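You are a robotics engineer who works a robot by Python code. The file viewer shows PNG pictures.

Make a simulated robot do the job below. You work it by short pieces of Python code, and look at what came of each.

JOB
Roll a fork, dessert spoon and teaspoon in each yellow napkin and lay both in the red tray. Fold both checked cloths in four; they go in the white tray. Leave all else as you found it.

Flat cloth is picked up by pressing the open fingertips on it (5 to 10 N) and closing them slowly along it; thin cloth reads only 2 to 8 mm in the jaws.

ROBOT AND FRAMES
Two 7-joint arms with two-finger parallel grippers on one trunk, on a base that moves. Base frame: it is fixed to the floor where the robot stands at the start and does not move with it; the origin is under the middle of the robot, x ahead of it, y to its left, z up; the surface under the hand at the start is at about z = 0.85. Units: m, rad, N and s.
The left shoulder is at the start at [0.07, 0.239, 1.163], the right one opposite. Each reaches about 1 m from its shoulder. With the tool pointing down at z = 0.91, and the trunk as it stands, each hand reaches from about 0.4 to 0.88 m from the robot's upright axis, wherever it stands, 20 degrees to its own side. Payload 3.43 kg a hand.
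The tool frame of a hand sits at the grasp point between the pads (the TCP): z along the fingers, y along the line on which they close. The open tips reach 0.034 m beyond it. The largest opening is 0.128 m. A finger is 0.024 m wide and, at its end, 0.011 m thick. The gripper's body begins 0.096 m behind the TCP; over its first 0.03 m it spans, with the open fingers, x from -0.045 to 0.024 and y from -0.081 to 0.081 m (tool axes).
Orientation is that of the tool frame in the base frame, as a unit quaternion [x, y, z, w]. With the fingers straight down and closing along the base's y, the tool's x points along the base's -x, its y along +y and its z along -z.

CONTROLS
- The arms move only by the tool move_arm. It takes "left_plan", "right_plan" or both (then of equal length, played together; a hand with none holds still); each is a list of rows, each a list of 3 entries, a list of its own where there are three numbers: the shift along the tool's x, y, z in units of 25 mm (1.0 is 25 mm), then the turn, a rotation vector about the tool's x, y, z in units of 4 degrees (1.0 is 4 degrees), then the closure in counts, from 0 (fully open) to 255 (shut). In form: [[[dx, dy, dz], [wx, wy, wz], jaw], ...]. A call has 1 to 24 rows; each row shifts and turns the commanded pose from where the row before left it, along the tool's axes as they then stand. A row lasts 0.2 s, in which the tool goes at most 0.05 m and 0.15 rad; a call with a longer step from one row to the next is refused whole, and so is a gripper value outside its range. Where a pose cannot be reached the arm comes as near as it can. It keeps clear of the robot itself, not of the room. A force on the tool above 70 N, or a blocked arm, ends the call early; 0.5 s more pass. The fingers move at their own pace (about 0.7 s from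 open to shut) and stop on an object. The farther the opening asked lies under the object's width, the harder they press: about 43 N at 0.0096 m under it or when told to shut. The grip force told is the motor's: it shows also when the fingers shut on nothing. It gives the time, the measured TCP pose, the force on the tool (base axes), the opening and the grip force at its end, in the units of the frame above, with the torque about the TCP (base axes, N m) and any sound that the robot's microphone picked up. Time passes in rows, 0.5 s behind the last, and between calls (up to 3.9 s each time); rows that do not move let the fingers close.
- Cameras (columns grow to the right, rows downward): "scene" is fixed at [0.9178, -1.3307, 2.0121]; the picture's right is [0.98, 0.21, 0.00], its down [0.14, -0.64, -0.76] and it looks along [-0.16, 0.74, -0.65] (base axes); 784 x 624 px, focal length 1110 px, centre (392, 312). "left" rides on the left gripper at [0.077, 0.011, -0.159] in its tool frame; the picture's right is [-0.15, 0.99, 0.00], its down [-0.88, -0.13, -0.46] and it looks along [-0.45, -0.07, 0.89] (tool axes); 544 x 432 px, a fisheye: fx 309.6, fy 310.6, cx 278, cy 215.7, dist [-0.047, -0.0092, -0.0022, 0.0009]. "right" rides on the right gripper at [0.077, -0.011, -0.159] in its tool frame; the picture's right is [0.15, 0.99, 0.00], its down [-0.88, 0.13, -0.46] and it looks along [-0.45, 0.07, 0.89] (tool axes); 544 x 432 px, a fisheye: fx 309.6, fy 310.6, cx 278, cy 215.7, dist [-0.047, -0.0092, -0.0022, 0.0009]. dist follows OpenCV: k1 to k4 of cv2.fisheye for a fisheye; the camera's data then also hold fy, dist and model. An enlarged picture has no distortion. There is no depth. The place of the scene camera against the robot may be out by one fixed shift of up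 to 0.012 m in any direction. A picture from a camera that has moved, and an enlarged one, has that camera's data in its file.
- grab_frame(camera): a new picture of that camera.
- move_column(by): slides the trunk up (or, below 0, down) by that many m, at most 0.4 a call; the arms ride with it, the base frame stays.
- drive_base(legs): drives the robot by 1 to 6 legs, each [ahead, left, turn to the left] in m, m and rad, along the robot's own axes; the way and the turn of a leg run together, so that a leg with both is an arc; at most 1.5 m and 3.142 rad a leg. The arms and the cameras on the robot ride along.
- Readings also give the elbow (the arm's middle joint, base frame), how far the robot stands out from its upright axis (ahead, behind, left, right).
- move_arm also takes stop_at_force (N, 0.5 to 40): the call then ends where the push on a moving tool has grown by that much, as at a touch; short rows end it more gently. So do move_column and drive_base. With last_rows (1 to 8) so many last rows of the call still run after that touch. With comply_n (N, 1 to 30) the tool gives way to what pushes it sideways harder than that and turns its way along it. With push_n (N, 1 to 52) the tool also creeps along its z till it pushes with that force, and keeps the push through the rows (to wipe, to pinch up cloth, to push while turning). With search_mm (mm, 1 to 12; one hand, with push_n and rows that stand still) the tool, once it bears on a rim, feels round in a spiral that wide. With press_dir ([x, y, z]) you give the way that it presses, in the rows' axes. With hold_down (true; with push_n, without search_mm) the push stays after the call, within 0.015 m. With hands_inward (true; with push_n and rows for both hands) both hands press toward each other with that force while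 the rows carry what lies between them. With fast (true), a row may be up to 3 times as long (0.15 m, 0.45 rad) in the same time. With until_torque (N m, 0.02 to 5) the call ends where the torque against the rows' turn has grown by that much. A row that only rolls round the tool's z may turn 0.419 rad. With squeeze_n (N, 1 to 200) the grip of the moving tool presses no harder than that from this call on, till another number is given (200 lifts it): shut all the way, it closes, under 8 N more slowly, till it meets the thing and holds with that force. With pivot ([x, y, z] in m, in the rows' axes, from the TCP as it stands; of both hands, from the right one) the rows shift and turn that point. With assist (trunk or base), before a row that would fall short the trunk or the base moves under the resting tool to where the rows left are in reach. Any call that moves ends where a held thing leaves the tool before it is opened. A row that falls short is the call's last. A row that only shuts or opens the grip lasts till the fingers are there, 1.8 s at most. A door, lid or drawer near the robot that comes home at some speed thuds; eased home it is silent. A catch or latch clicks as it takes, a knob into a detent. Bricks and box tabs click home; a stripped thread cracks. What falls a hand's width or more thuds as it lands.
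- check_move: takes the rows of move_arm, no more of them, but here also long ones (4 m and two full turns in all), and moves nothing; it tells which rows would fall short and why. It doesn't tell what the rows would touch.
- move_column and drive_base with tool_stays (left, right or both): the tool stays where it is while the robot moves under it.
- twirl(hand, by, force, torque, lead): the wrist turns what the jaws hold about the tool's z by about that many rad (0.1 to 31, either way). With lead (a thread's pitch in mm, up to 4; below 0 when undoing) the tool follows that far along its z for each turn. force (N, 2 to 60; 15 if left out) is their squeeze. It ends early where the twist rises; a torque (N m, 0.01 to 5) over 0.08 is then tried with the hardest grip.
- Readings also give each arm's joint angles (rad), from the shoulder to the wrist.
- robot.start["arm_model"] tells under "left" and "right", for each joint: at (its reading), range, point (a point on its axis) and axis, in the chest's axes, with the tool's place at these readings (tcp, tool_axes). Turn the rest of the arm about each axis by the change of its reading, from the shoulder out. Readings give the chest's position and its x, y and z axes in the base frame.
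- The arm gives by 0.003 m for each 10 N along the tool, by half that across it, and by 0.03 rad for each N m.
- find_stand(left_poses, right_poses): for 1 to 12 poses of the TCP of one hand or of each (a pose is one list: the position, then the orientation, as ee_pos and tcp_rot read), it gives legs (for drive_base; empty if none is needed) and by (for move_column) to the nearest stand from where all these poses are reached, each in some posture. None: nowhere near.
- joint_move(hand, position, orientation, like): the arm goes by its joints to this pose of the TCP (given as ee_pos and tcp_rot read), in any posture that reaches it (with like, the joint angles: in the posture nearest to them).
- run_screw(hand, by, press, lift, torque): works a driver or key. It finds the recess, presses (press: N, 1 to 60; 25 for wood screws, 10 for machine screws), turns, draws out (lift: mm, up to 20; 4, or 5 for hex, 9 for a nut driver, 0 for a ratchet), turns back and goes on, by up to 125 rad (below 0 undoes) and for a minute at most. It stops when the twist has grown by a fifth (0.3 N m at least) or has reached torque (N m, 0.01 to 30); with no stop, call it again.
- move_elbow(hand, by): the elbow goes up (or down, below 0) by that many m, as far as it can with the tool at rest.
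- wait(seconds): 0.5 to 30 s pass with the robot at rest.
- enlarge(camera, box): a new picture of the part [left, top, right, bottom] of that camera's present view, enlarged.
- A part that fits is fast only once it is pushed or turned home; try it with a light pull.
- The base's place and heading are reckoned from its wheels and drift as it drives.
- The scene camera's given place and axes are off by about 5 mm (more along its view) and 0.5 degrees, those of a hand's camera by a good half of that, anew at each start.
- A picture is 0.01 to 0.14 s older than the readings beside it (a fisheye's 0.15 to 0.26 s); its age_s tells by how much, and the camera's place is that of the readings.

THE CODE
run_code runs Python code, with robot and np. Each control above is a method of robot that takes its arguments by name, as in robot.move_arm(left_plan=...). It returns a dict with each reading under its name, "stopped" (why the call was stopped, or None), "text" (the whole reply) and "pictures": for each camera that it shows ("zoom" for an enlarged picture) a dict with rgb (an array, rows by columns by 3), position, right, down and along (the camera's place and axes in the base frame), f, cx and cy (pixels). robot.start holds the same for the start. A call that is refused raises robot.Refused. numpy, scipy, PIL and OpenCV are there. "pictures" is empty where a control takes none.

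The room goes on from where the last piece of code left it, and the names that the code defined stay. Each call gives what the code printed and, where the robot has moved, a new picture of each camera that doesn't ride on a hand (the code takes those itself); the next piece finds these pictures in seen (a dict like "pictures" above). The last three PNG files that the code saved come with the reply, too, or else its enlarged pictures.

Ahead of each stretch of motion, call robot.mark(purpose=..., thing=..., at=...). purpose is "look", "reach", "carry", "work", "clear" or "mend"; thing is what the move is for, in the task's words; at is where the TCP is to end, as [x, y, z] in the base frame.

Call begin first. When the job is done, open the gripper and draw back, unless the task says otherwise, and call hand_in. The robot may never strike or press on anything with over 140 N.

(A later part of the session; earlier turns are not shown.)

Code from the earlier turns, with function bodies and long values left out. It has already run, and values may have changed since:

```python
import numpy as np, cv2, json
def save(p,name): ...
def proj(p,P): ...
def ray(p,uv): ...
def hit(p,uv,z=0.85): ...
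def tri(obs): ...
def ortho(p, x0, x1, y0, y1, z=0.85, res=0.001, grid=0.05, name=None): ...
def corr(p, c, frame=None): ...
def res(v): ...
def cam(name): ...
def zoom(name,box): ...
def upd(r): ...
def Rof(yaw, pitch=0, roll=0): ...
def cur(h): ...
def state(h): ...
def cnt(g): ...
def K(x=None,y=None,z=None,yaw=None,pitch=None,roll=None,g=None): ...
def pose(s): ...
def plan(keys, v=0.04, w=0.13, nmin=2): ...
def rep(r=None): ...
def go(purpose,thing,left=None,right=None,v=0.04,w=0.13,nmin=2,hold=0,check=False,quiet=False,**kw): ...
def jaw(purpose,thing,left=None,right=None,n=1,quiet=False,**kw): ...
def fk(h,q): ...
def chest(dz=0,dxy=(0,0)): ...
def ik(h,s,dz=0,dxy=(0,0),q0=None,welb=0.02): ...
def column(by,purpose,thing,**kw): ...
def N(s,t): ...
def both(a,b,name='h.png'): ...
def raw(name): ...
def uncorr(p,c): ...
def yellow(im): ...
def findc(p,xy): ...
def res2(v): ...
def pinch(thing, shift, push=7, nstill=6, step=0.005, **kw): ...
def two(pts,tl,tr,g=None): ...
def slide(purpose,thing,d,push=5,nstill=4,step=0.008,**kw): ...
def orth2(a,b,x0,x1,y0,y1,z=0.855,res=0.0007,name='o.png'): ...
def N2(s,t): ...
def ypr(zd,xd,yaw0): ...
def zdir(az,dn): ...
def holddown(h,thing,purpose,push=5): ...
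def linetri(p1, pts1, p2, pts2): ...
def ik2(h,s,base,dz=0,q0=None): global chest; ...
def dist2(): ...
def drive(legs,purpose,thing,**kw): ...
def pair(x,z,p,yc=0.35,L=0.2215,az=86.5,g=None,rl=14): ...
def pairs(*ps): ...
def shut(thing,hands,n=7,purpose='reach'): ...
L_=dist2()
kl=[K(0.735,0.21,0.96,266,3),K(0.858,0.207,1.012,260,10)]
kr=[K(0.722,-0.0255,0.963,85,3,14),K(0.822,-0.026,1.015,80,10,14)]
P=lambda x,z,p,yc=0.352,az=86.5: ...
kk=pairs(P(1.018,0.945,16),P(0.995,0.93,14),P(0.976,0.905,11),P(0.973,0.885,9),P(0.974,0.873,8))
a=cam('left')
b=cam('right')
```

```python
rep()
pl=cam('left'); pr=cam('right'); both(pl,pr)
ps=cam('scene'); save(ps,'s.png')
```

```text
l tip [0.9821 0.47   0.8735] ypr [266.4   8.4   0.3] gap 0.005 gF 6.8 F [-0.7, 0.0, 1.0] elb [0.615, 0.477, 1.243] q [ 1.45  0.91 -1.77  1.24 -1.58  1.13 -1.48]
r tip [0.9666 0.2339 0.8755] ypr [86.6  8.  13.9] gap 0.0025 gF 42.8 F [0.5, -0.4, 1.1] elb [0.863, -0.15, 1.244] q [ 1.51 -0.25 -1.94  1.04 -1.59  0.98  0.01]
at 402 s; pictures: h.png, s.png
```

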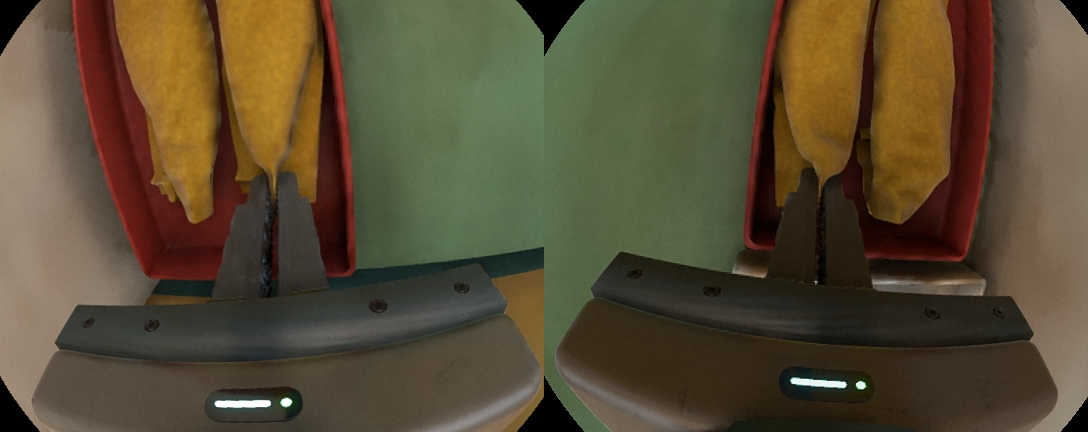

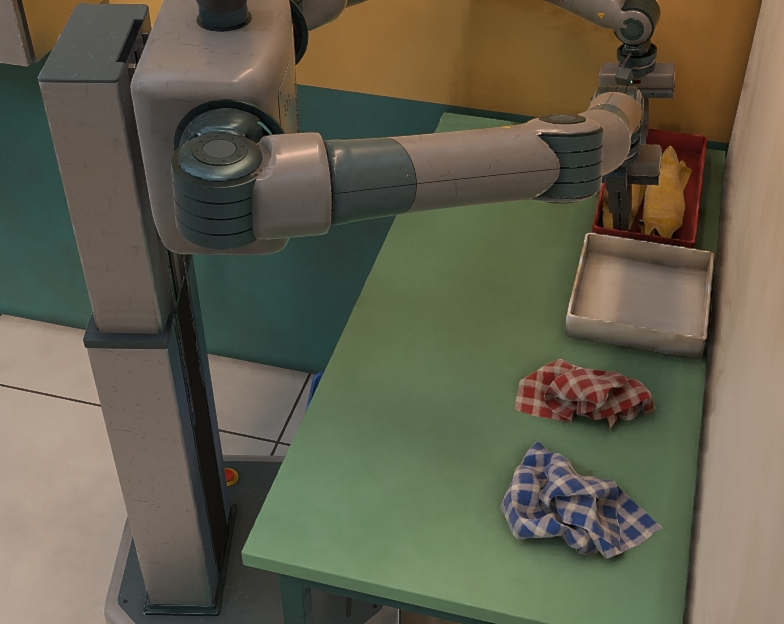

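```python
go('carry','napkin roll',left=[K(0.981,0.469,0.868)],right=[K(0.966,0.235,0.869)],v=0.01)
jaw('clear','napkin roll',left=0.019,right=0.019,n=2)
pl=cam('left'); pr=cam('right'); both(pl,pr)
```

```text
left joints allow a turn about the tool's z of: [1.396, -4.363] | right joints allow a turn about the tool's z of: [2.967, -2.967]
l tip [0.9807 0.4685 0.8683] ypr [266.4   8.3   0.4] gap 0.005 gF 7.6 F [-0.4, 0.4, 0.9] elb [0.615, 0.477, 1.241] q [ 1.45  0.91 -1.77  1.25 -1.58  1.12 -1.48]
r tip [0.9664 0.2359 0.8697] ypr [86.6  8.  13.9] gap 0.0025 gF 43.2 F [0.8, -1.3, 1.9] elb [0.861, -0.147, 1.24] q [ 1.49 -0.26 -1.94  1.02 -1.59  0.98  0.  ]
left joints allow a turn about the tool's z of: [1.396, -4.363] | right joints allow a turn about the tool's z of: [2.967, -2.967]
l tip [0.9802 0.4684 0.8682] ypr [2.664e+02 8.100e+00 1.000e-01] gap 0.0188 gF 0.0 F [0.0, 0.3, 0.5] elb [0.615, 0.477, 1.24] q [ 1.44  0.91 -1.77  1.25 -1.58  1.12 -1.48]
r tip [0.9662 0.2351 0.869 ] ypr [86.6  7.8 14.3] gap 0.0192 gF 0.0 F [1.1, -0.8, 0.9] elb [0.862, -0.149, 1.239] q [ 1.49 -0.25 -1.94  1.03 -1.59  0.97  0.01]
at 405 s; pictures: scene, h.png
```

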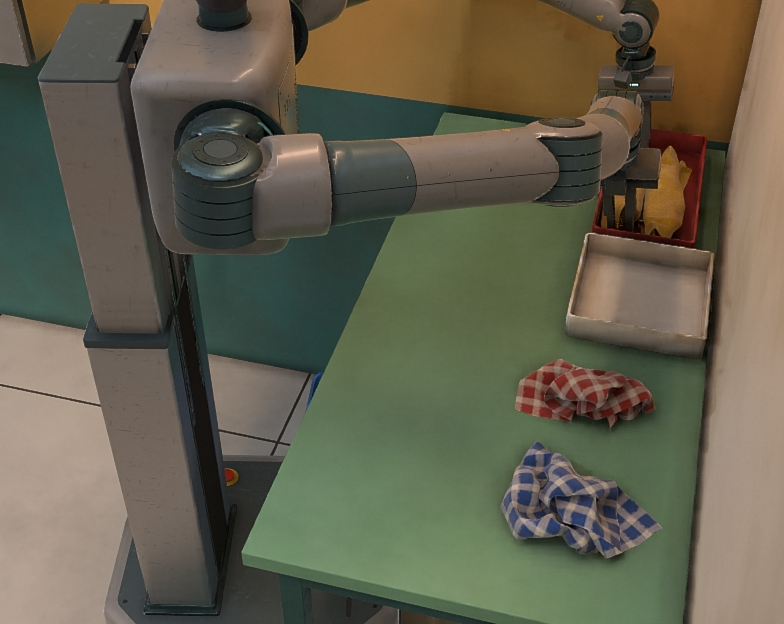

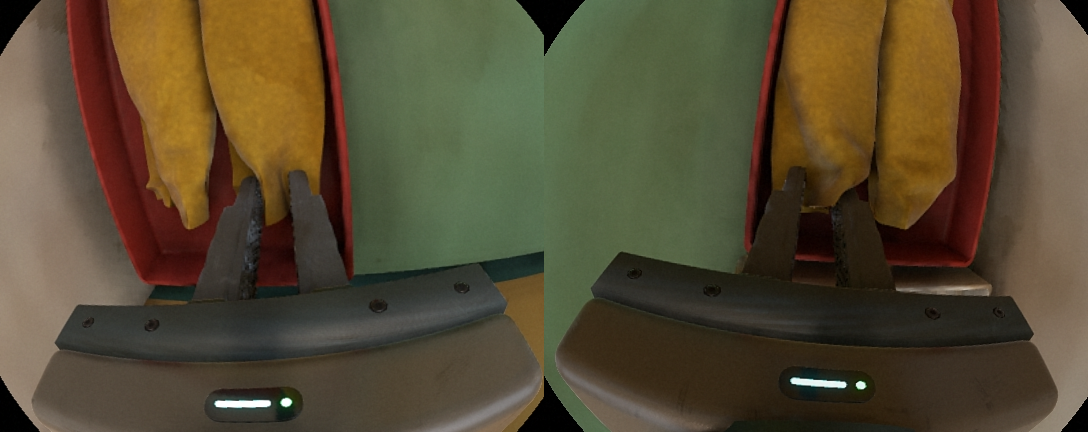

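```python
go('clear','napkin roll',left=[K(0.978,0.473,0.885,g=0.021),K(0.972,0.474,0.925),K(0.955,0.474,0.975)],right=[K(0.964,0.228,0.885,g=0.021),K(0.958,0.218,0.925),K(0.94,0.205,0.975)],v=0.025)
pl=cam('left'); pr=cam('right'); both(pl,pr)
z=zoom('scene',[560,110,740,260]); save(z,'z.png')
```

```text
left joints allow a turn about the tool's z of: [1.396, -4.363] | right joints allow a turn about the tool's z of: [2.793, -3.142]
l tip [0.9549 0.4739 0.9747] ypr [2.664e+02 8.100e+00 1.000e-01] gap 0.0218 gF 0.1 F [0.0, 0.1, 0.5] elb [0.577, 0.499, 1.285] q [ 1.6   1.02 -1.72  1.4  -1.57  1.31 -1.44]
r tip [0.9394 0.2059 0.9757] ypr [86.5  7.8 14.3] gap 0.0192 gF 0.1 F [1.0, 0.0, 1.7] elb [0.884, -0.192, 1.321] q [ 1.68 -0.14 -1.86  1.33 -1.56  1.06  0.16]
at 406 s; pictures: scene, h.png, z.png
```

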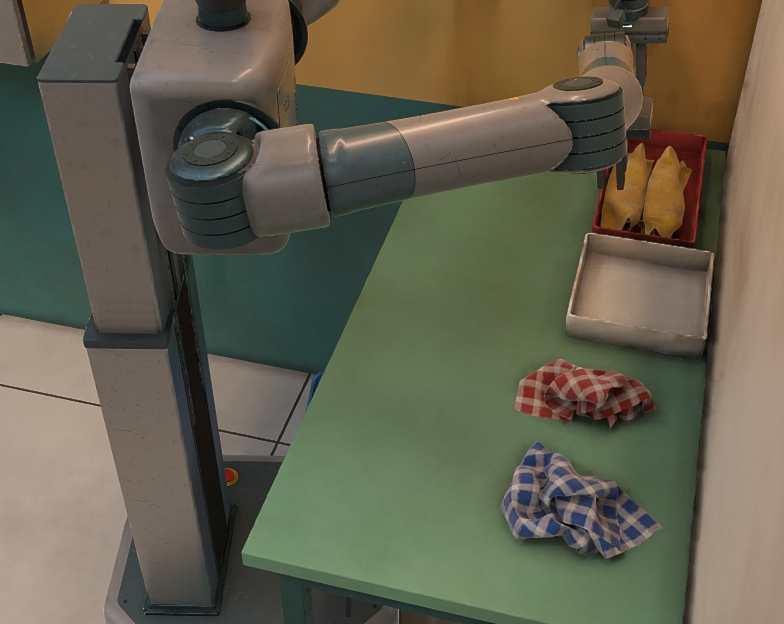

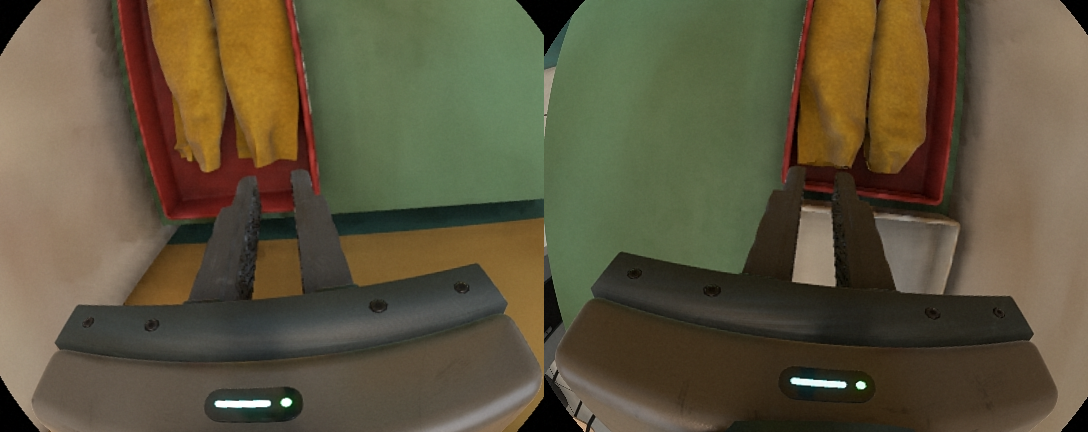

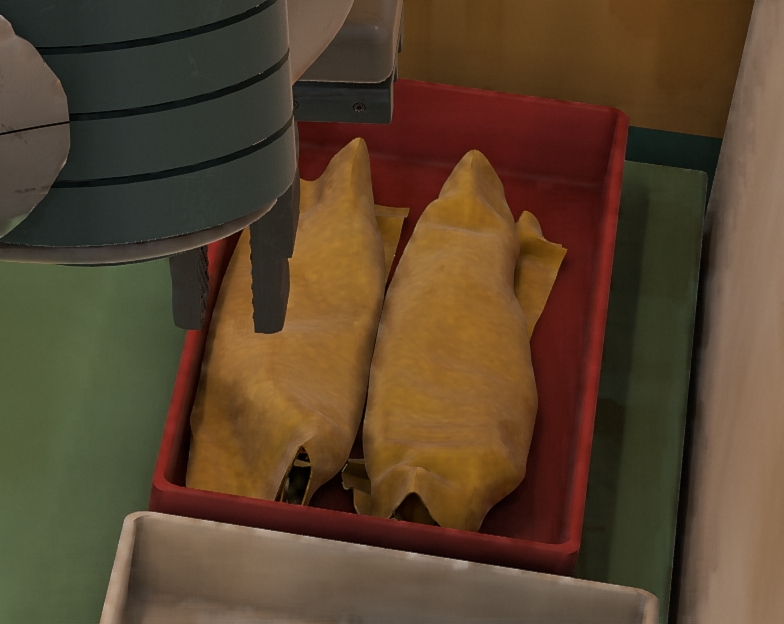

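```python
z1=zoom('scene',[505,325,665,453]); save(z1,'z1.png')
z2=zoom('scene',[490,425,675,573]); save(z2,'z2.png')
```

```text
at 406 s; pictures: z1.png, z2.png
```

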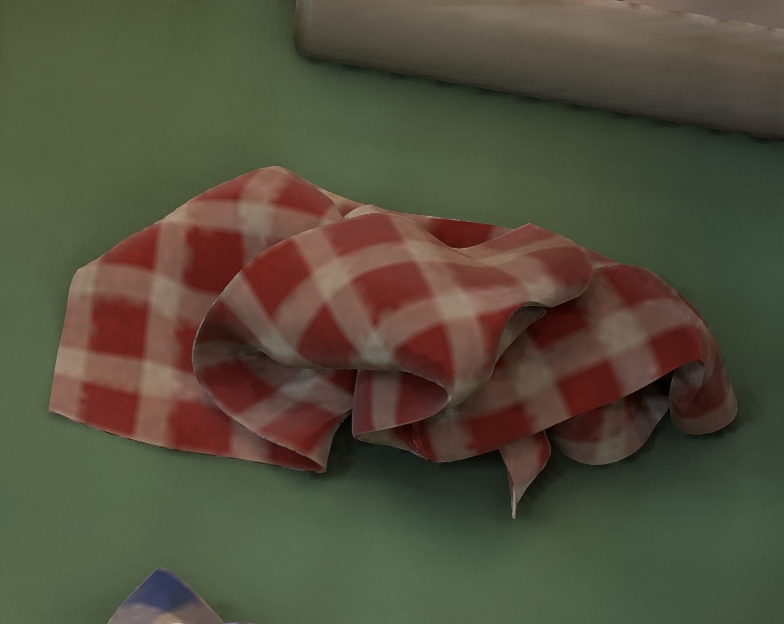

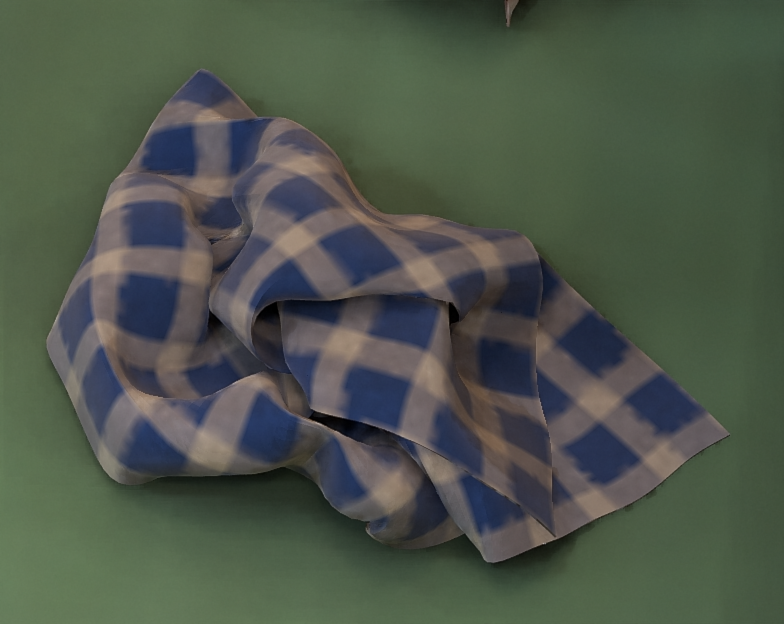

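```python
for h,s in [('left',[1.09,0.13,1.02,270,35,-15]),('right',[1.09,-0.02,1.02,90,35,15]),('left',[0.93,0.13,0.865,270,35,-15]),('right',[0.93,-0.02,0.865,90,35,15]),('right',[1.055,-0.385,0.855,0,15,0]),('left',[0.6,0.0,0.855,360,0,0])]:
    print(h,s,ik2(h,s,(0.24,-0.15,0.0)))
r=drive([[-0.135,0.007,-0.192]],'reach','checked cloth')
pl=cam('left'); pr=cam('right'); both(pl,pr)
```

```text
left [1.09, 0.13, 1.02, 270, 35, -15] (np.float64(0.0), array([ 1.51,  0.75, -1.61,  1.36, -1.74,  0.85, -0.99]), array([0.647, 0.365, 1.261]))
right [1.09, -0.02, 1.02, 90, 35, 15] (np.float64(0.0), array([ 1.67,  0.  , -1.92,  1.07, -1.8 ,  0.8 , -0.38]), array([ 0.742, -0.352,  1.312]))
left [0.93, 0.13, 0.865, 270, 35, -15] (np.float64(0.0), array([ 1.24,  0.97, -1.67,  1.84, -2.31,  0.71, -0.48]), array([0.562, 0.433, 1.19 ]))
right [0.93, -0.02, 0.865, 90, 35, 15] (np.float64(0.0), array([ 1.53,  0.06, -2.09,  1.58, -2.41,  0.89,  0.36]), array([ 0.742, -0.38 ,  1.248]))
right [1.055, -0.385, 0.855, 0, 15, 0] (np.float64(0.0), array([ 1.51,  0.44, -1.99,  1.08, -1.58,  0.95,  0.71]), array([ 0.713, -0.538,  1.247]))
left [0.6, 0.0, 0.855, 360, 0, 0] (np.float64(0.0), array([ 1.36,  0.63, -1.91,  2.42, -2.04,  1.41,  1.86]), array([0.666, 0.324, 1.195]))
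l tip [0.9217 0.3444 0.9743] ypr [255.5   8.   -1.5] gap 0.0218 gF 0.1 F [-0.5, 0.0, 0.2] elb [0.555, 0.441, 1.285] q [ 1.6   1.02 -1.72  1.4  -1.57  1.31 -1.44]
r tip [0.8547 0.0844 0.9748] ypr [75.3 10.4 12.4] gap 0.0192 gF 0.0 F [1.2, -0.2, 1.4] elb [0.724, -0.296, 1.321] q [ 1.68 -0.14 -1.86  1.33 -1.56  1.06  0.16]
[0.2331, -0.1474, 0.003]
at 408 s; pictures: scene, h.png
```

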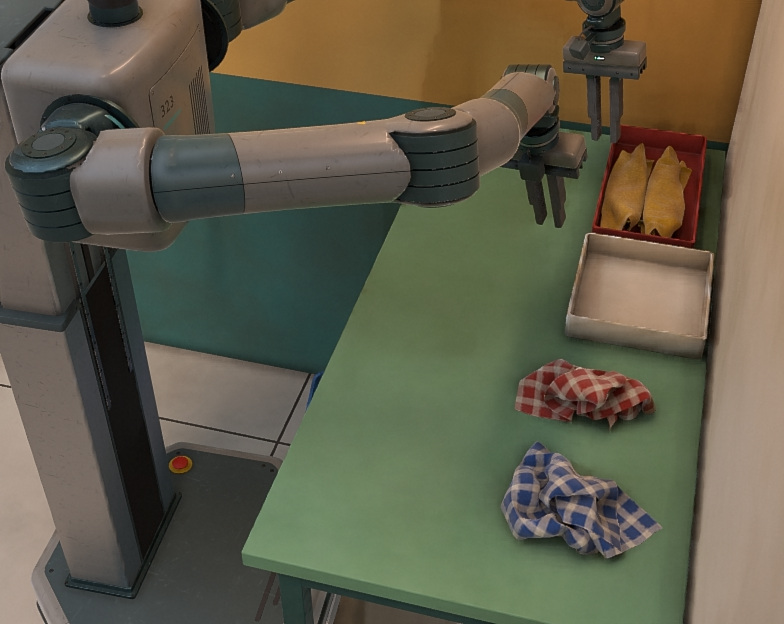

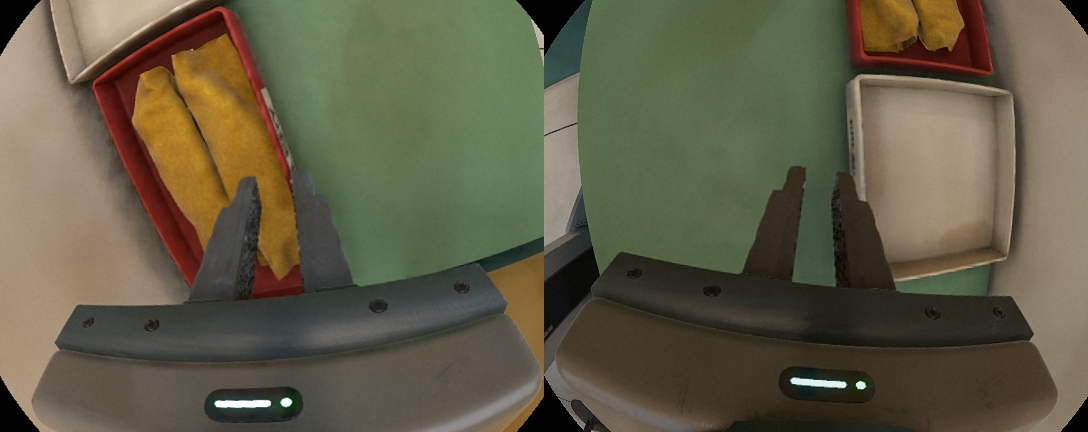

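```python
go('reach','red checked cloth',left=[K(0.86,0.20,1.01,262,8,-3,0.027),K(0.84,0.06,1.02,270,8,-8,0.027)],right=[K(0.84,-0.07,1.0,40,8,6,0.027),K(0.845,-0.215,0.965,0,5,0,0.027)])
pl=cam('left'); pr=cam('right'); both(pl,pr)
ortho(pr,0.78,1.1,-0.32,-0.04,z=0.853,res=0.0005,grid=0.02,name='o.png');
```

```text
left joints allow a turn about the tool's z of: [2.443, -3.491] | right joints allow a turn about the tool's z of: [1.571, -4.363]
l tip [0.839  0.0593 1.02  ] ypr [269.8   7.9  -8.1] gap 0.0279 gF 0.2 F [-0.3, -0.1, 0.1] elb [0.619, 0.384, 1.307] q [ 1.66  0.82 -1.68  1.94 -1.6   1.32 -0.46]
r tip [ 0.8449 -0.2158  0.965 ] ypr [0.1 5.2 0.3] gap 0.0262 gF 0.0 F [0.3, -0.3, 0.9] elb [0.709, -0.514, 1.361] q [ 1.8   0.37 -2.02  1.78 -1.52  1.15  1.37]
at 411 s; pictures: scene, h.png, o.png
```

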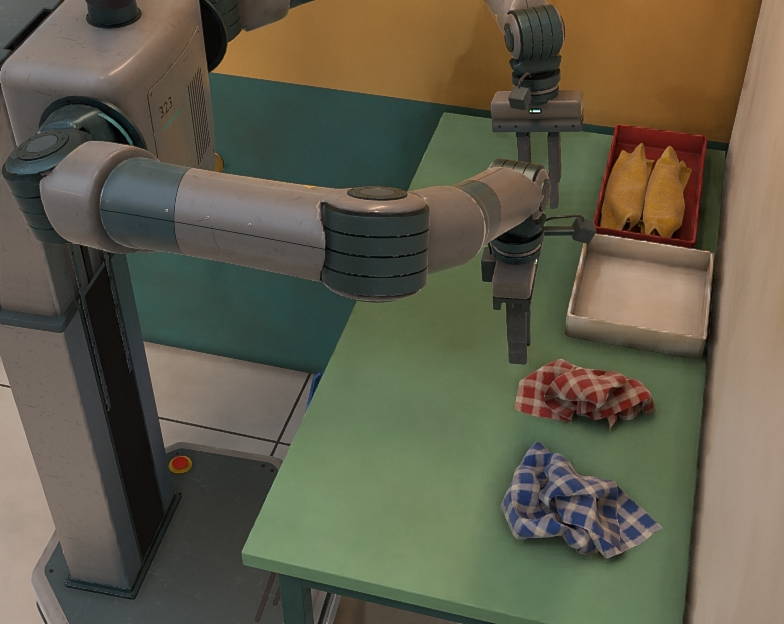

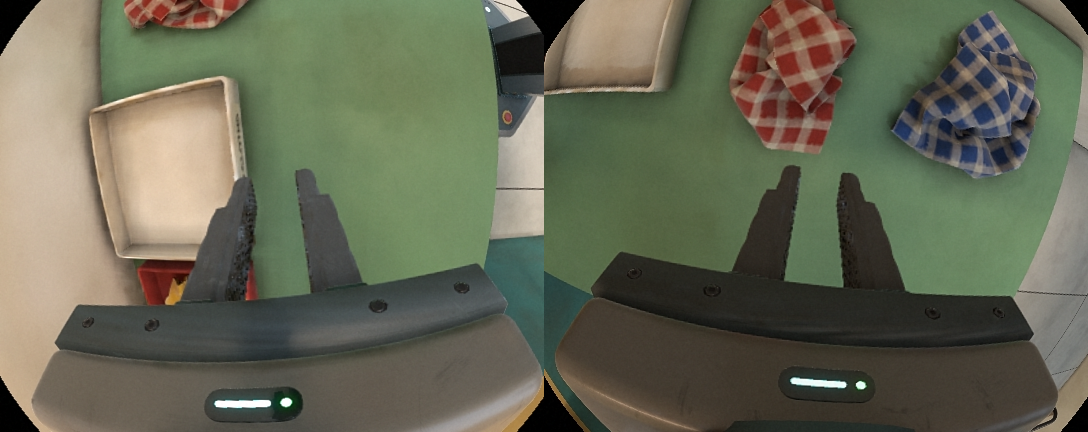

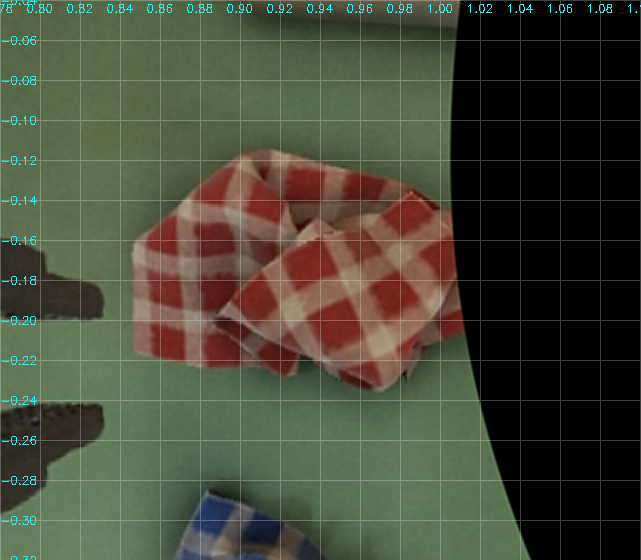

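```python
go('reach','red checked cloth',right=[K(0.848,-0.2,0.90,0,2,0,0.027),K(0.8485,-0.1985,0.858,0,0,0,0.027)],v=0.03)
pr=cam('right'); ortho(pr,0.78,0.98,-0.28,-0.12,z=0.853,res=0.0004,grid=0.02,name='o.png');
```

```text
right joints allow a turn about the tool's z of: [1.745, -4.189]
l tip [0.8391 0.0597 1.02  ] ypr [269.8   7.9  -8.1] gap 0.0279 gF 0.0 F [-0.2, 0.1, 0.3] elb [0.619, 0.384, 1.307] q [ 1.66  0.82 -1.68  1.94 -1.6   1.32 -0.46]
r tip [ 0.8487 -0.1981  0.858 ] ypr [-0.  -0.1 -0.3] gap 0.0262 gF 0.2 F [-0.3, -0.9, 1.1] elb [0.727, -0.475, 1.285] q [ 1.61  0.28 -2.06  1.57 -1.53  1.1   1.28]
at 413 s; pictures: scene, o.png
```

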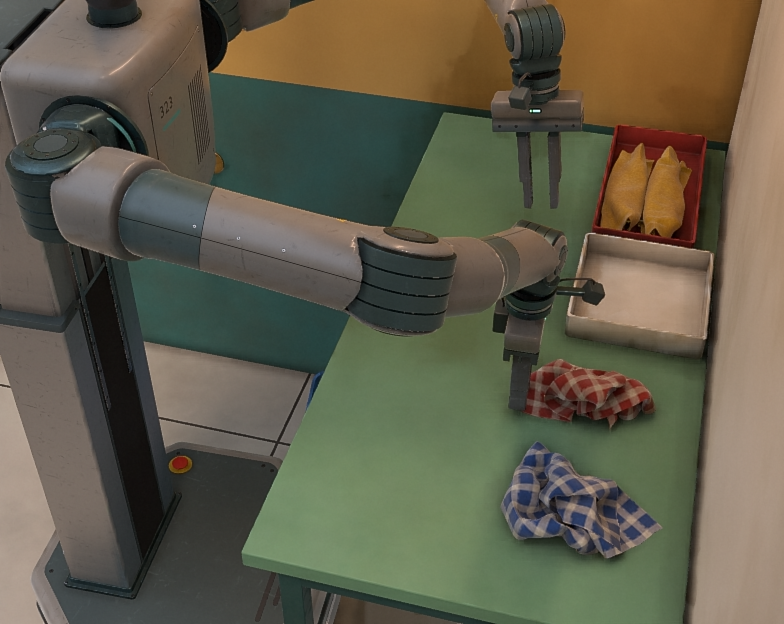

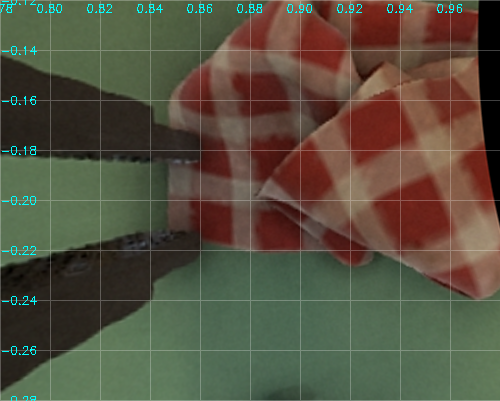

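```python
pinch('red checked cloth',{'right':(0,0.011)},push=7,nstill=7,step=0.004)
pr=cam('right'); save(pr,'r.png')
```

```text
right joints allow a turn about the tool's z of: [1.745, -4.189]
l tip [0.8389 0.0596 1.0201] ypr [269.8   7.9  -8.1] gap 0.0279 gF 0.0 F [-0.1, -0.3, 0.3] elb [0.619, 0.384, 1.307] q [ 1.66  0.82 -1.68  1.94 -1.6   1.32 -0.46]
r tip [ 0.8484 -0.1884  0.8512] ypr [-0.2  0.2 -0.3] gap 0.0063 gF 35.2 F [0.5, -1.5, 7.0] elb [0.729, -0.466, 1.279] q [ 1.6   0.26 -2.06  1.56 -1.54  1.09  1.3 ]
at 416 s; pictures: scene, r.png
```

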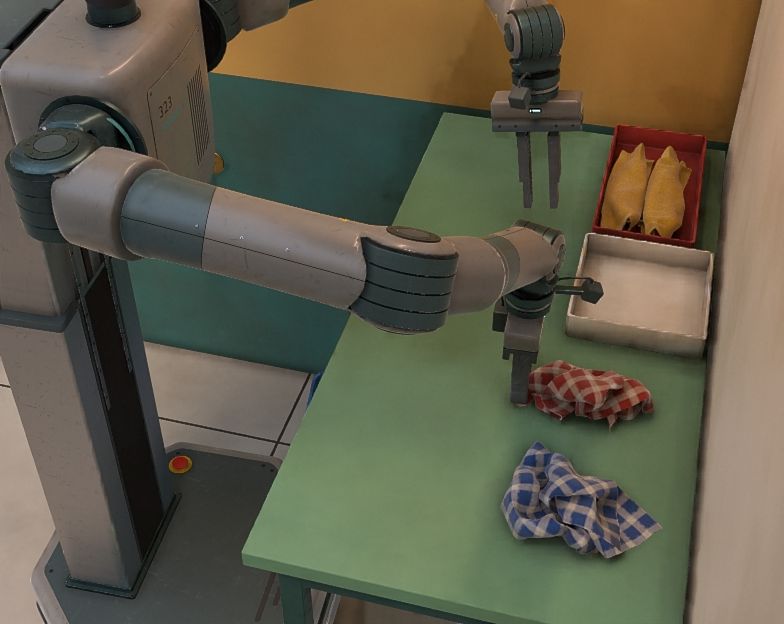

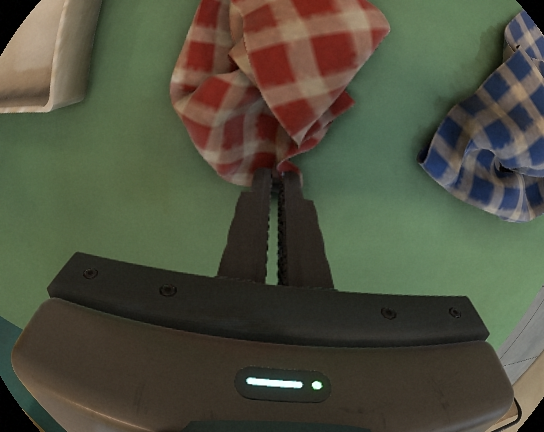

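```python
print(ik('right',[0.80,-0.19,1.30,0,10,0]),ik('left',[0.78,0.0,1.06,275,5,-68]))
L=[K(0.82,0.06,1.04,272,7,-25,0.035),K(0.80,0.04,1.06,274,6,-48,0.045),K(0.78,0.01,1.08,275,5,-68,0.05)]
Rr=[K(0.85,-0.188,0.96,0,2,0),K(0.84,-0.188,1.14,0,6,0),K(0.80,-0.19,1.30,0,10,0)]
go('work','red checked cloth',left=L,right=Rr,check=True)
go('work','red checked cloth',left=L,right=Rr,v=0.035)
pl=cam('left'); pr=cam('right'); both(pl,pr)
```

```text
(np.float64(0.0), array([ 2.24,  0.36, -1.72,  1.68, -1.11,  1.56,  1.29]), array([ 0.634, -0.505,  1.534])) (np.float64(0.0), array([ 1.17,  1.1 , -1.37,  1.89, -0.67,  0.79, -1.32]), array([0.51 , 0.462, 1.201]))
13 rows; every row is in reach
left joints allow a turn about the tool's z of: [1.92, -5.061] | right joints allow a turn about the tool's z of: [2.269, -4.363]
l tip [0.7809 0.0105 1.0804] ypr [275.9   6.2 -67.7] gap 0.0498 gF 0.1 F [0.9, -2.2, -1.6] elb [0.5, 0.467, 1.208] q [ 1.17  1.13 -1.31  1.91 -0.69  0.82 -1.27]
r tip [ 0.8032 -0.19    1.2979] ypr [0.3 9.8 0.1] gap 0.0062 gF 35.3 F [0.9, 0.1, 0.0] elb [0.632, -0.507, 1.535] q [ 2.24  0.36 -1.72  1.68 -1.1   1.55  1.28]
at 421 s; pictures: scene, h.png
```

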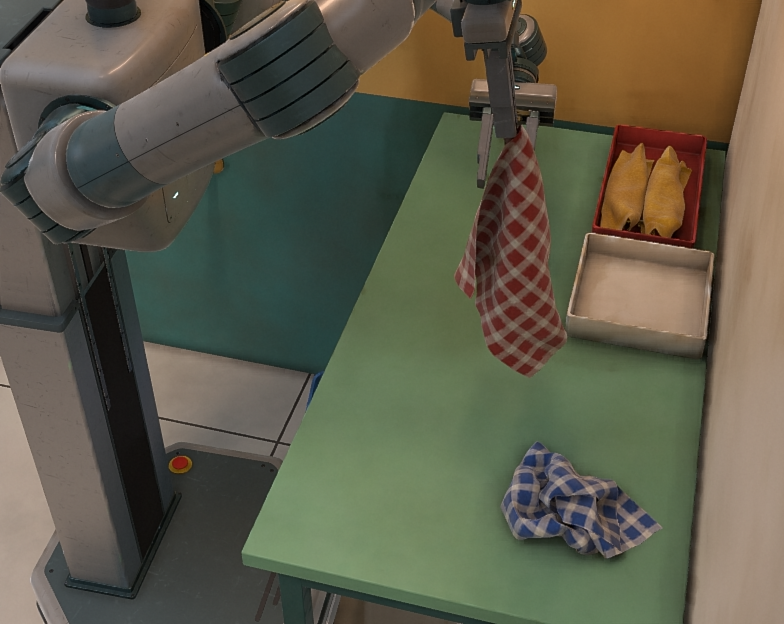

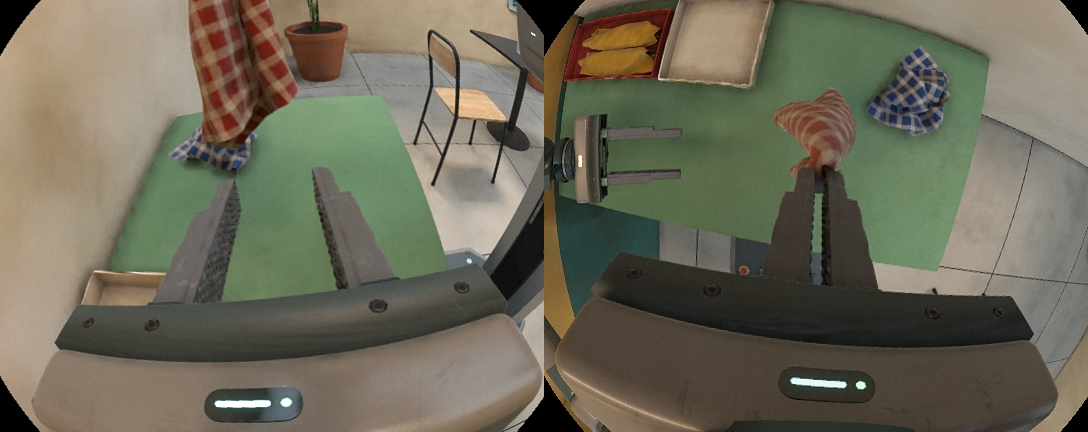

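```python
zs=zoom('scene',[370,140,670,390]); save(zs,'z1.png')
zl=zoom('left',[150,0,350,160]); save(zl,'z2.png')
zr=zoom('right',[200,70,360,200]); save(zr,'z3.png')
```

```text
at 422 s; pictures: z1.png, z2.png, z3.png
```

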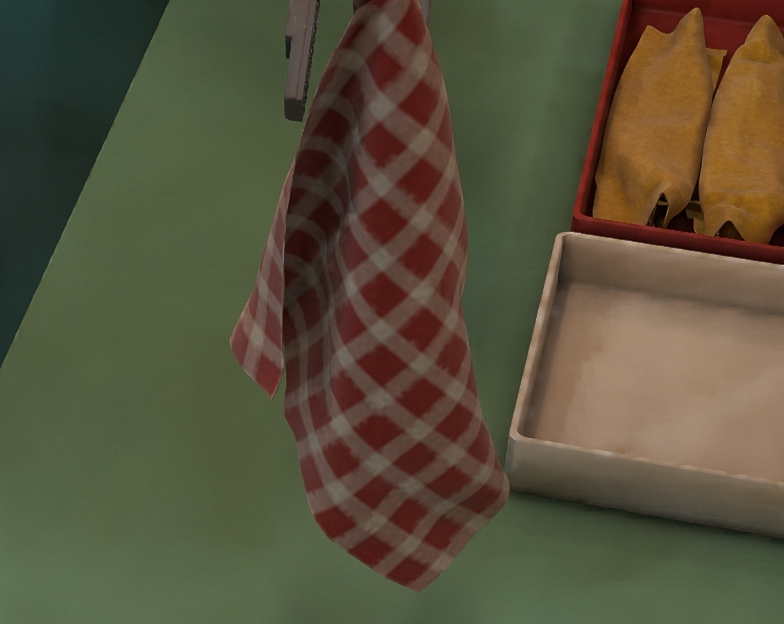

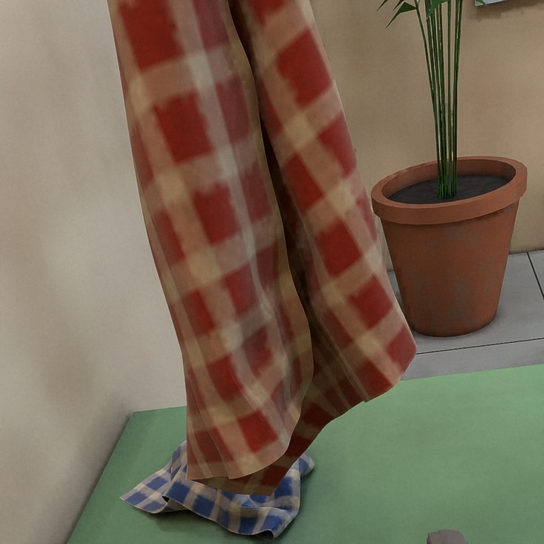

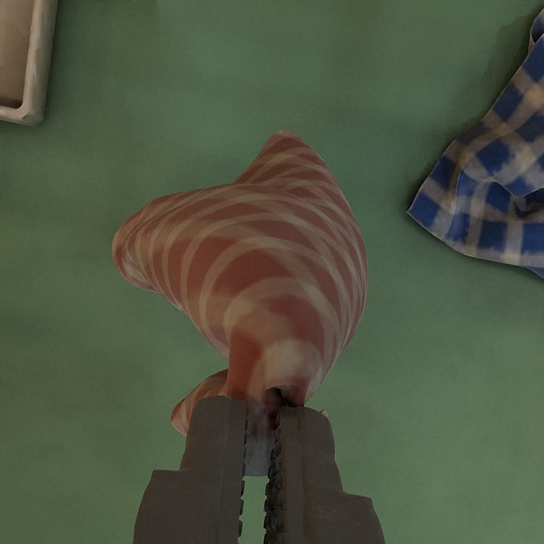

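```python
for a in [(231,343),(272,398)]:
    for b in [(416,347),(397,383),(365,402)]:
        print(a,b,tri([(zs,a),(zl,b)]))
z4=zoom('scene',[435,220,515,320]); save(z4,'z1.png')
z5=zoom('left',[225,50,315,150]); save(z5,'z2.png')
z6=zoom('right',[235,140,305,196]); save(z6,'z3.png')
```

```text
(231, 343) (416, 347) (array([ 0.74795272, -0.18645135,  1.05737559]), [np.float64(0.0005473051533715168), np.float64(0.0005473051533714134)])
(231, 343) (397, 383) (array([ 0.75336678, -0.17325388,  1.04601132]), [np.float64(0.006713496283345759), np.float64(0.006713496283345872)])
(231, 343) (365, 402) (array([ 0.76247919, -0.16731689,  1.04169972]), [np.float64(0.01655090540460345), np.float64(0.016550905404603522)])
(272, 398) (416, 347) (array([ 0.76084281, -0.21031457,  1.04416442]), [np.float64(0.014555546585939686), np.float64(0.014555546585939605)])
(272, 398) (397, 383) (array([ 0.76679409, -0.19700433,  1.0316195 ]), [np.float64(0.006939753165084468), np.float64(0.006939753165084401)])
(272, 398) (365, 402) (array([ 0.77668224, -0.1914884 ,  1.02660862]), [np.float64(0.0035856643858091955), np.float64(0.0035856643858093104)])
at 422 s; pictures: z1.png, z2.png, z3.png
```

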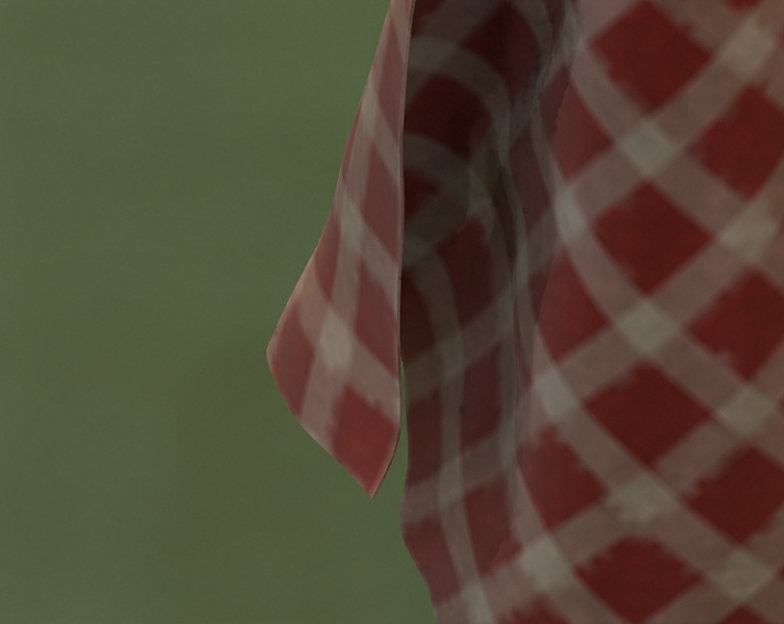

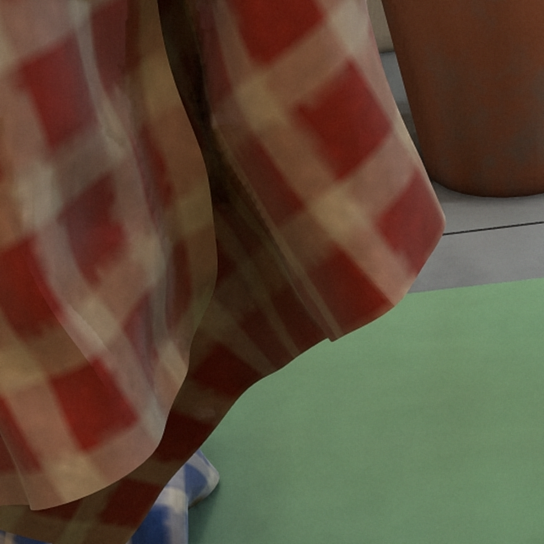

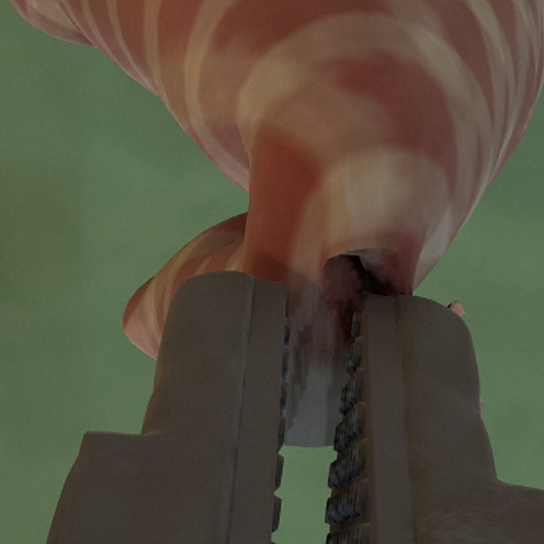

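```python
print(tri([(z4,(373,497)),(z6,(458,305))]))
print(tri([(z4,(268,352)),(z5,(445,222))]), tri([(z4,(268,352)),(z5,(445,222)),(z6,(125,325))]))
o,d=ray(z4,(373,497))
for t in np.arange(1.40,1.54,0.01):
    X=o+d*t; print(np.round(X,3),np.round(proj(z6,X)),np.round(proj(z5,X)), np.round(np.linalg.norm(X-state('right')[:3]),3))
print('bottom',tri([(zs,(420,590)),(zl,(272,495))]))
```

```text
(array([ 0.77796055, -0.23165721,  1.06051165]), [np.float64(5.9485571696873934e-05), np.float64(5.948557169699157e-05)])
(array([ 0.74742152, -0.18469746,  1.05758279]), [np.float64(0.00025746801602949203), np.float64(0.00025746801602956646)]) (array([ 0.75207452, -0.16922976,  1.05576939]), [np.float64(0.010233714541370953), np.float64(0.009458791051161413), np.float64(0.013852481028173928)])
[ 0.784 -0.282  1.104] [733. 349.] [271. -87.] 0.216
[ 0.783 -0.275  1.097] [689. 342.] [278. -52.] 0.219
[ 0.782 -0.267  1.091] [645. 335.] [285. -17.] 0.222
[ 0.781 -0.26   1.084] [604. 328.] [293.  18.] 0.226
[ 0.78  -0.252  1.078] [563. 322.] [300.  54.] 0.23
[ 0.779 -0.245  1.072] [523. 316.] [307.  89.] 0.234
[ 0.779 -0.237  1.065] [485. 310.] [314. 124.] 0.239
[ 0.778 -0.229  1.059] [447. 304.] [321. 160.] 0.244
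[ 0.777 -0.222  1.052] [410. 298.] [328. 195.] 0.249
[ 0.776 -0.214  1.046] [375. 293.] [335. 230.] 0.255
[ 0.775 -0.207  1.039] [340. 287.] [343. 266.] 0.261
[ 0.774 -0.199  1.033] [306. 282.] [350. 301.] 0.267
[ 0.773 -0.192  1.026] [273. 277.] [357. 337.] 0.273
[ 0.772 -0.184  1.02 ] [241. 272.] [364. 373.] 0.28
[ 0.771 -0.176  1.013] [209. 267.] [371. 408.] 0.287
bottom (array([ 0.86472617, -0.2330579 ,  0.9376719 ]), [np.float64(0.0011400661912910278), np.float64(0.0011400661912911744)])
at 422 s; pictures: none, as the robot has not moved
```

```python
print(ik('right',[0.77,-0.2,1.29,140,0,0]))
L=[K(0.815,-0.075,1.085,270,0,-72,0.034)]
Rr=[K(0.77,-0.2,1.29,140,0,0)]
go('reach','red checked cloth',left=L,right=Rr,check=True,w=0.13)
go('reach','red checked cloth',left=L,right=Rr,w=0.13,hold=3)
pl=cam('left'); pr=cam('right'); both(pl,pr)
zl=zoom('left',[190,40,370,200]); save(zl,'z2.png')
zr=zoom('right',[200,70,360,200]); save(zr,'z3.png')
```

```text
(np.float64(0.0), array([ 2.21,  0.37, -1.72,  1.65, -0.97,  1.62, -1.19]), array([ 0.64 , -0.51 ,  1.524]))
20 rows; every row is in reach
left joints allow a turn about the tool's z of: [2.094, -5.236] | right joints allow a turn about the tool's z of: [4.712, -1.92]
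l tip [ 0.814  -0.0759  1.0854] ypr [269.7  -0.4 -72.3] gap 0.0339 gF 0.0 F [0.8, -2.4, -1.7] elb [0.5669, 0.415, 1.179] q [ 1.17  0.92 -1.31  1.82 -0.7   0.76 -1.23]
r tip [ 0.769  -0.2001  1.2906] ypr [ 1.398e+02 -0.000e+00 -1.000e-01] gap 0.0017 gF 15.5 F [0.1, -0.2, 0.2] elb [0.667, -0.514, 1.478] q [ 2.06  0.38 -1.48  1.66 -1.08  1.78 -1.08]
at 429 s; pictures: scene, h.png, z2.png, z3.png
```

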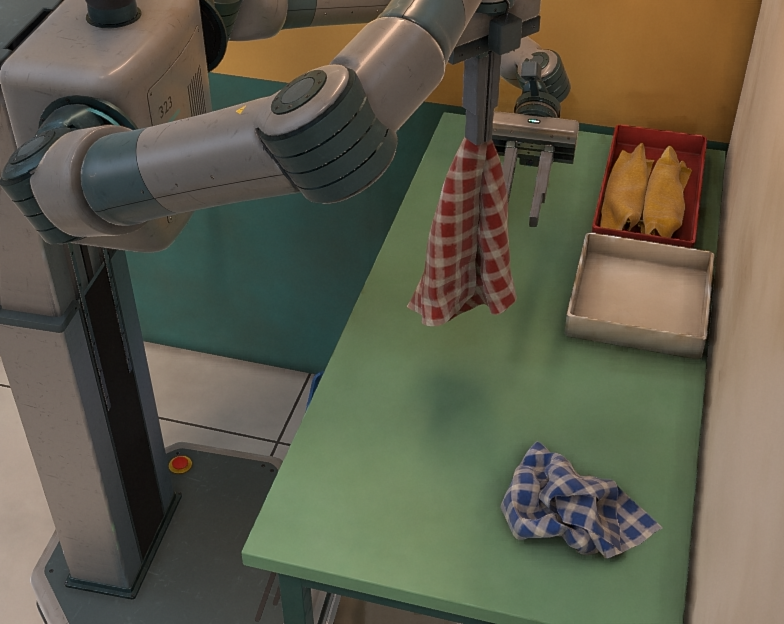

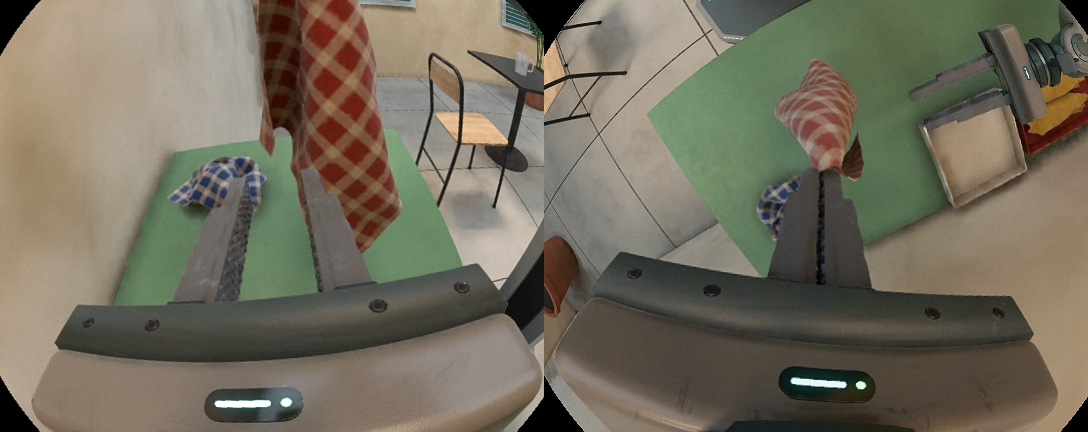

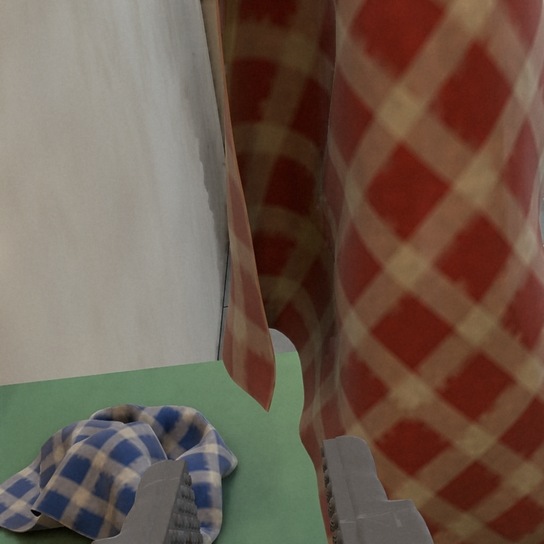

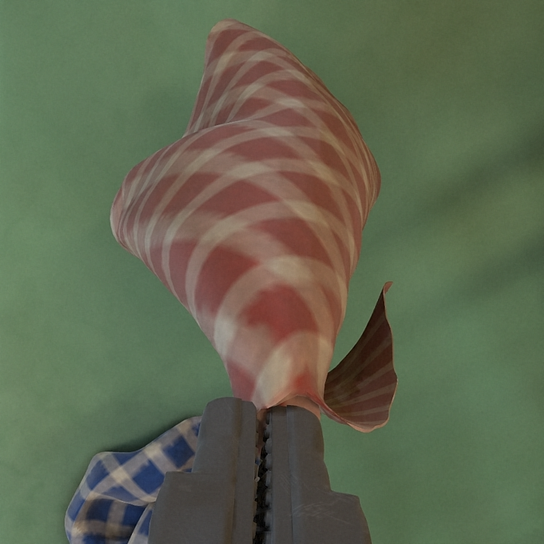

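```python
print(tri([(zl,(268,411)),(zr,(391,283))]))
print(tri([(zl,(222,362)),(zr,(386,425))]))
print(tri([(zl,(274,360)),(zr,(383,293))]))
zl2=zoom('left',[190,40,370,200]); zr2=zoom('right',[200,70,360,200]); both(zl2,zr2)
```

```text
(array([ 0.81257661, -0.1547995 ,  1.05463736]), [np.float64(0.0013802228366109272), np.float64(0.0013802228366108346)])
(array([ 0.84591756, -0.18569251,  1.06723261]), [np.float64(0.017695314518652656), np.float64(0.017695314518652656)])
(array([ 0.80896114, -0.15978371,  1.07233211]), [np.float64(0.00022826030086359967), np.float64(0.0002282603008639366)])
at 429 s; pictures: h.png
```

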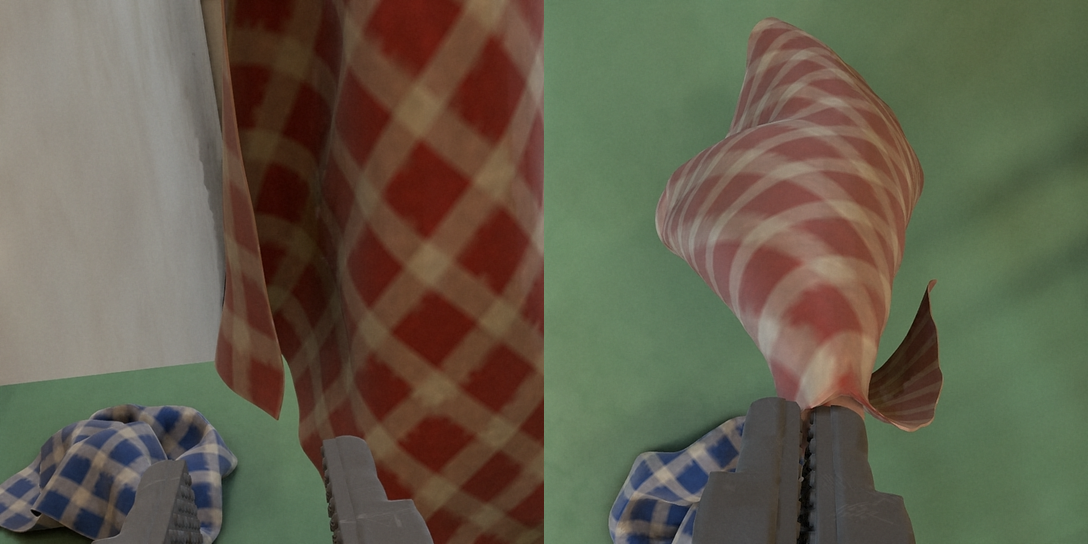

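```python
go('reach','red checked cloth',left=[K(0.812,-0.13,1.079),K(0.8135,-0.178,1.065)],v=0.02,hold=1)
zl2=zoom('left',[190,80,370,240]); zr2=zoom('right',[200,70,360,200]); both(zl2,zr2)
```

```text
left joints allow a turn about the tool's z of: [2.094, -5.585]
l tip [ 0.8134 -0.178   1.0644] ypr [269.7  -0.4 -72.3] gap 0.0339 gF 0.0 F [0.8, -2.2, -1.8] elb [0.621, 0.359, 1.167] q [ 1.21  0.74 -1.42  1.83 -0.83  0.57 -1.11]
r tip [ 0.7692 -0.2005  1.2904] ypr [ 1.396e+02 -1.000e-01  0.000e+00] gap 0.0017 gF 15.5 F [-0.3, 0.1, -0.1] elb [0.667, -0.514, 1.478] q [ 2.06  0.38 -1.48  1.66 -1.08  1.78 -1.08]
at 432 s; pictures: scene, h.png
```

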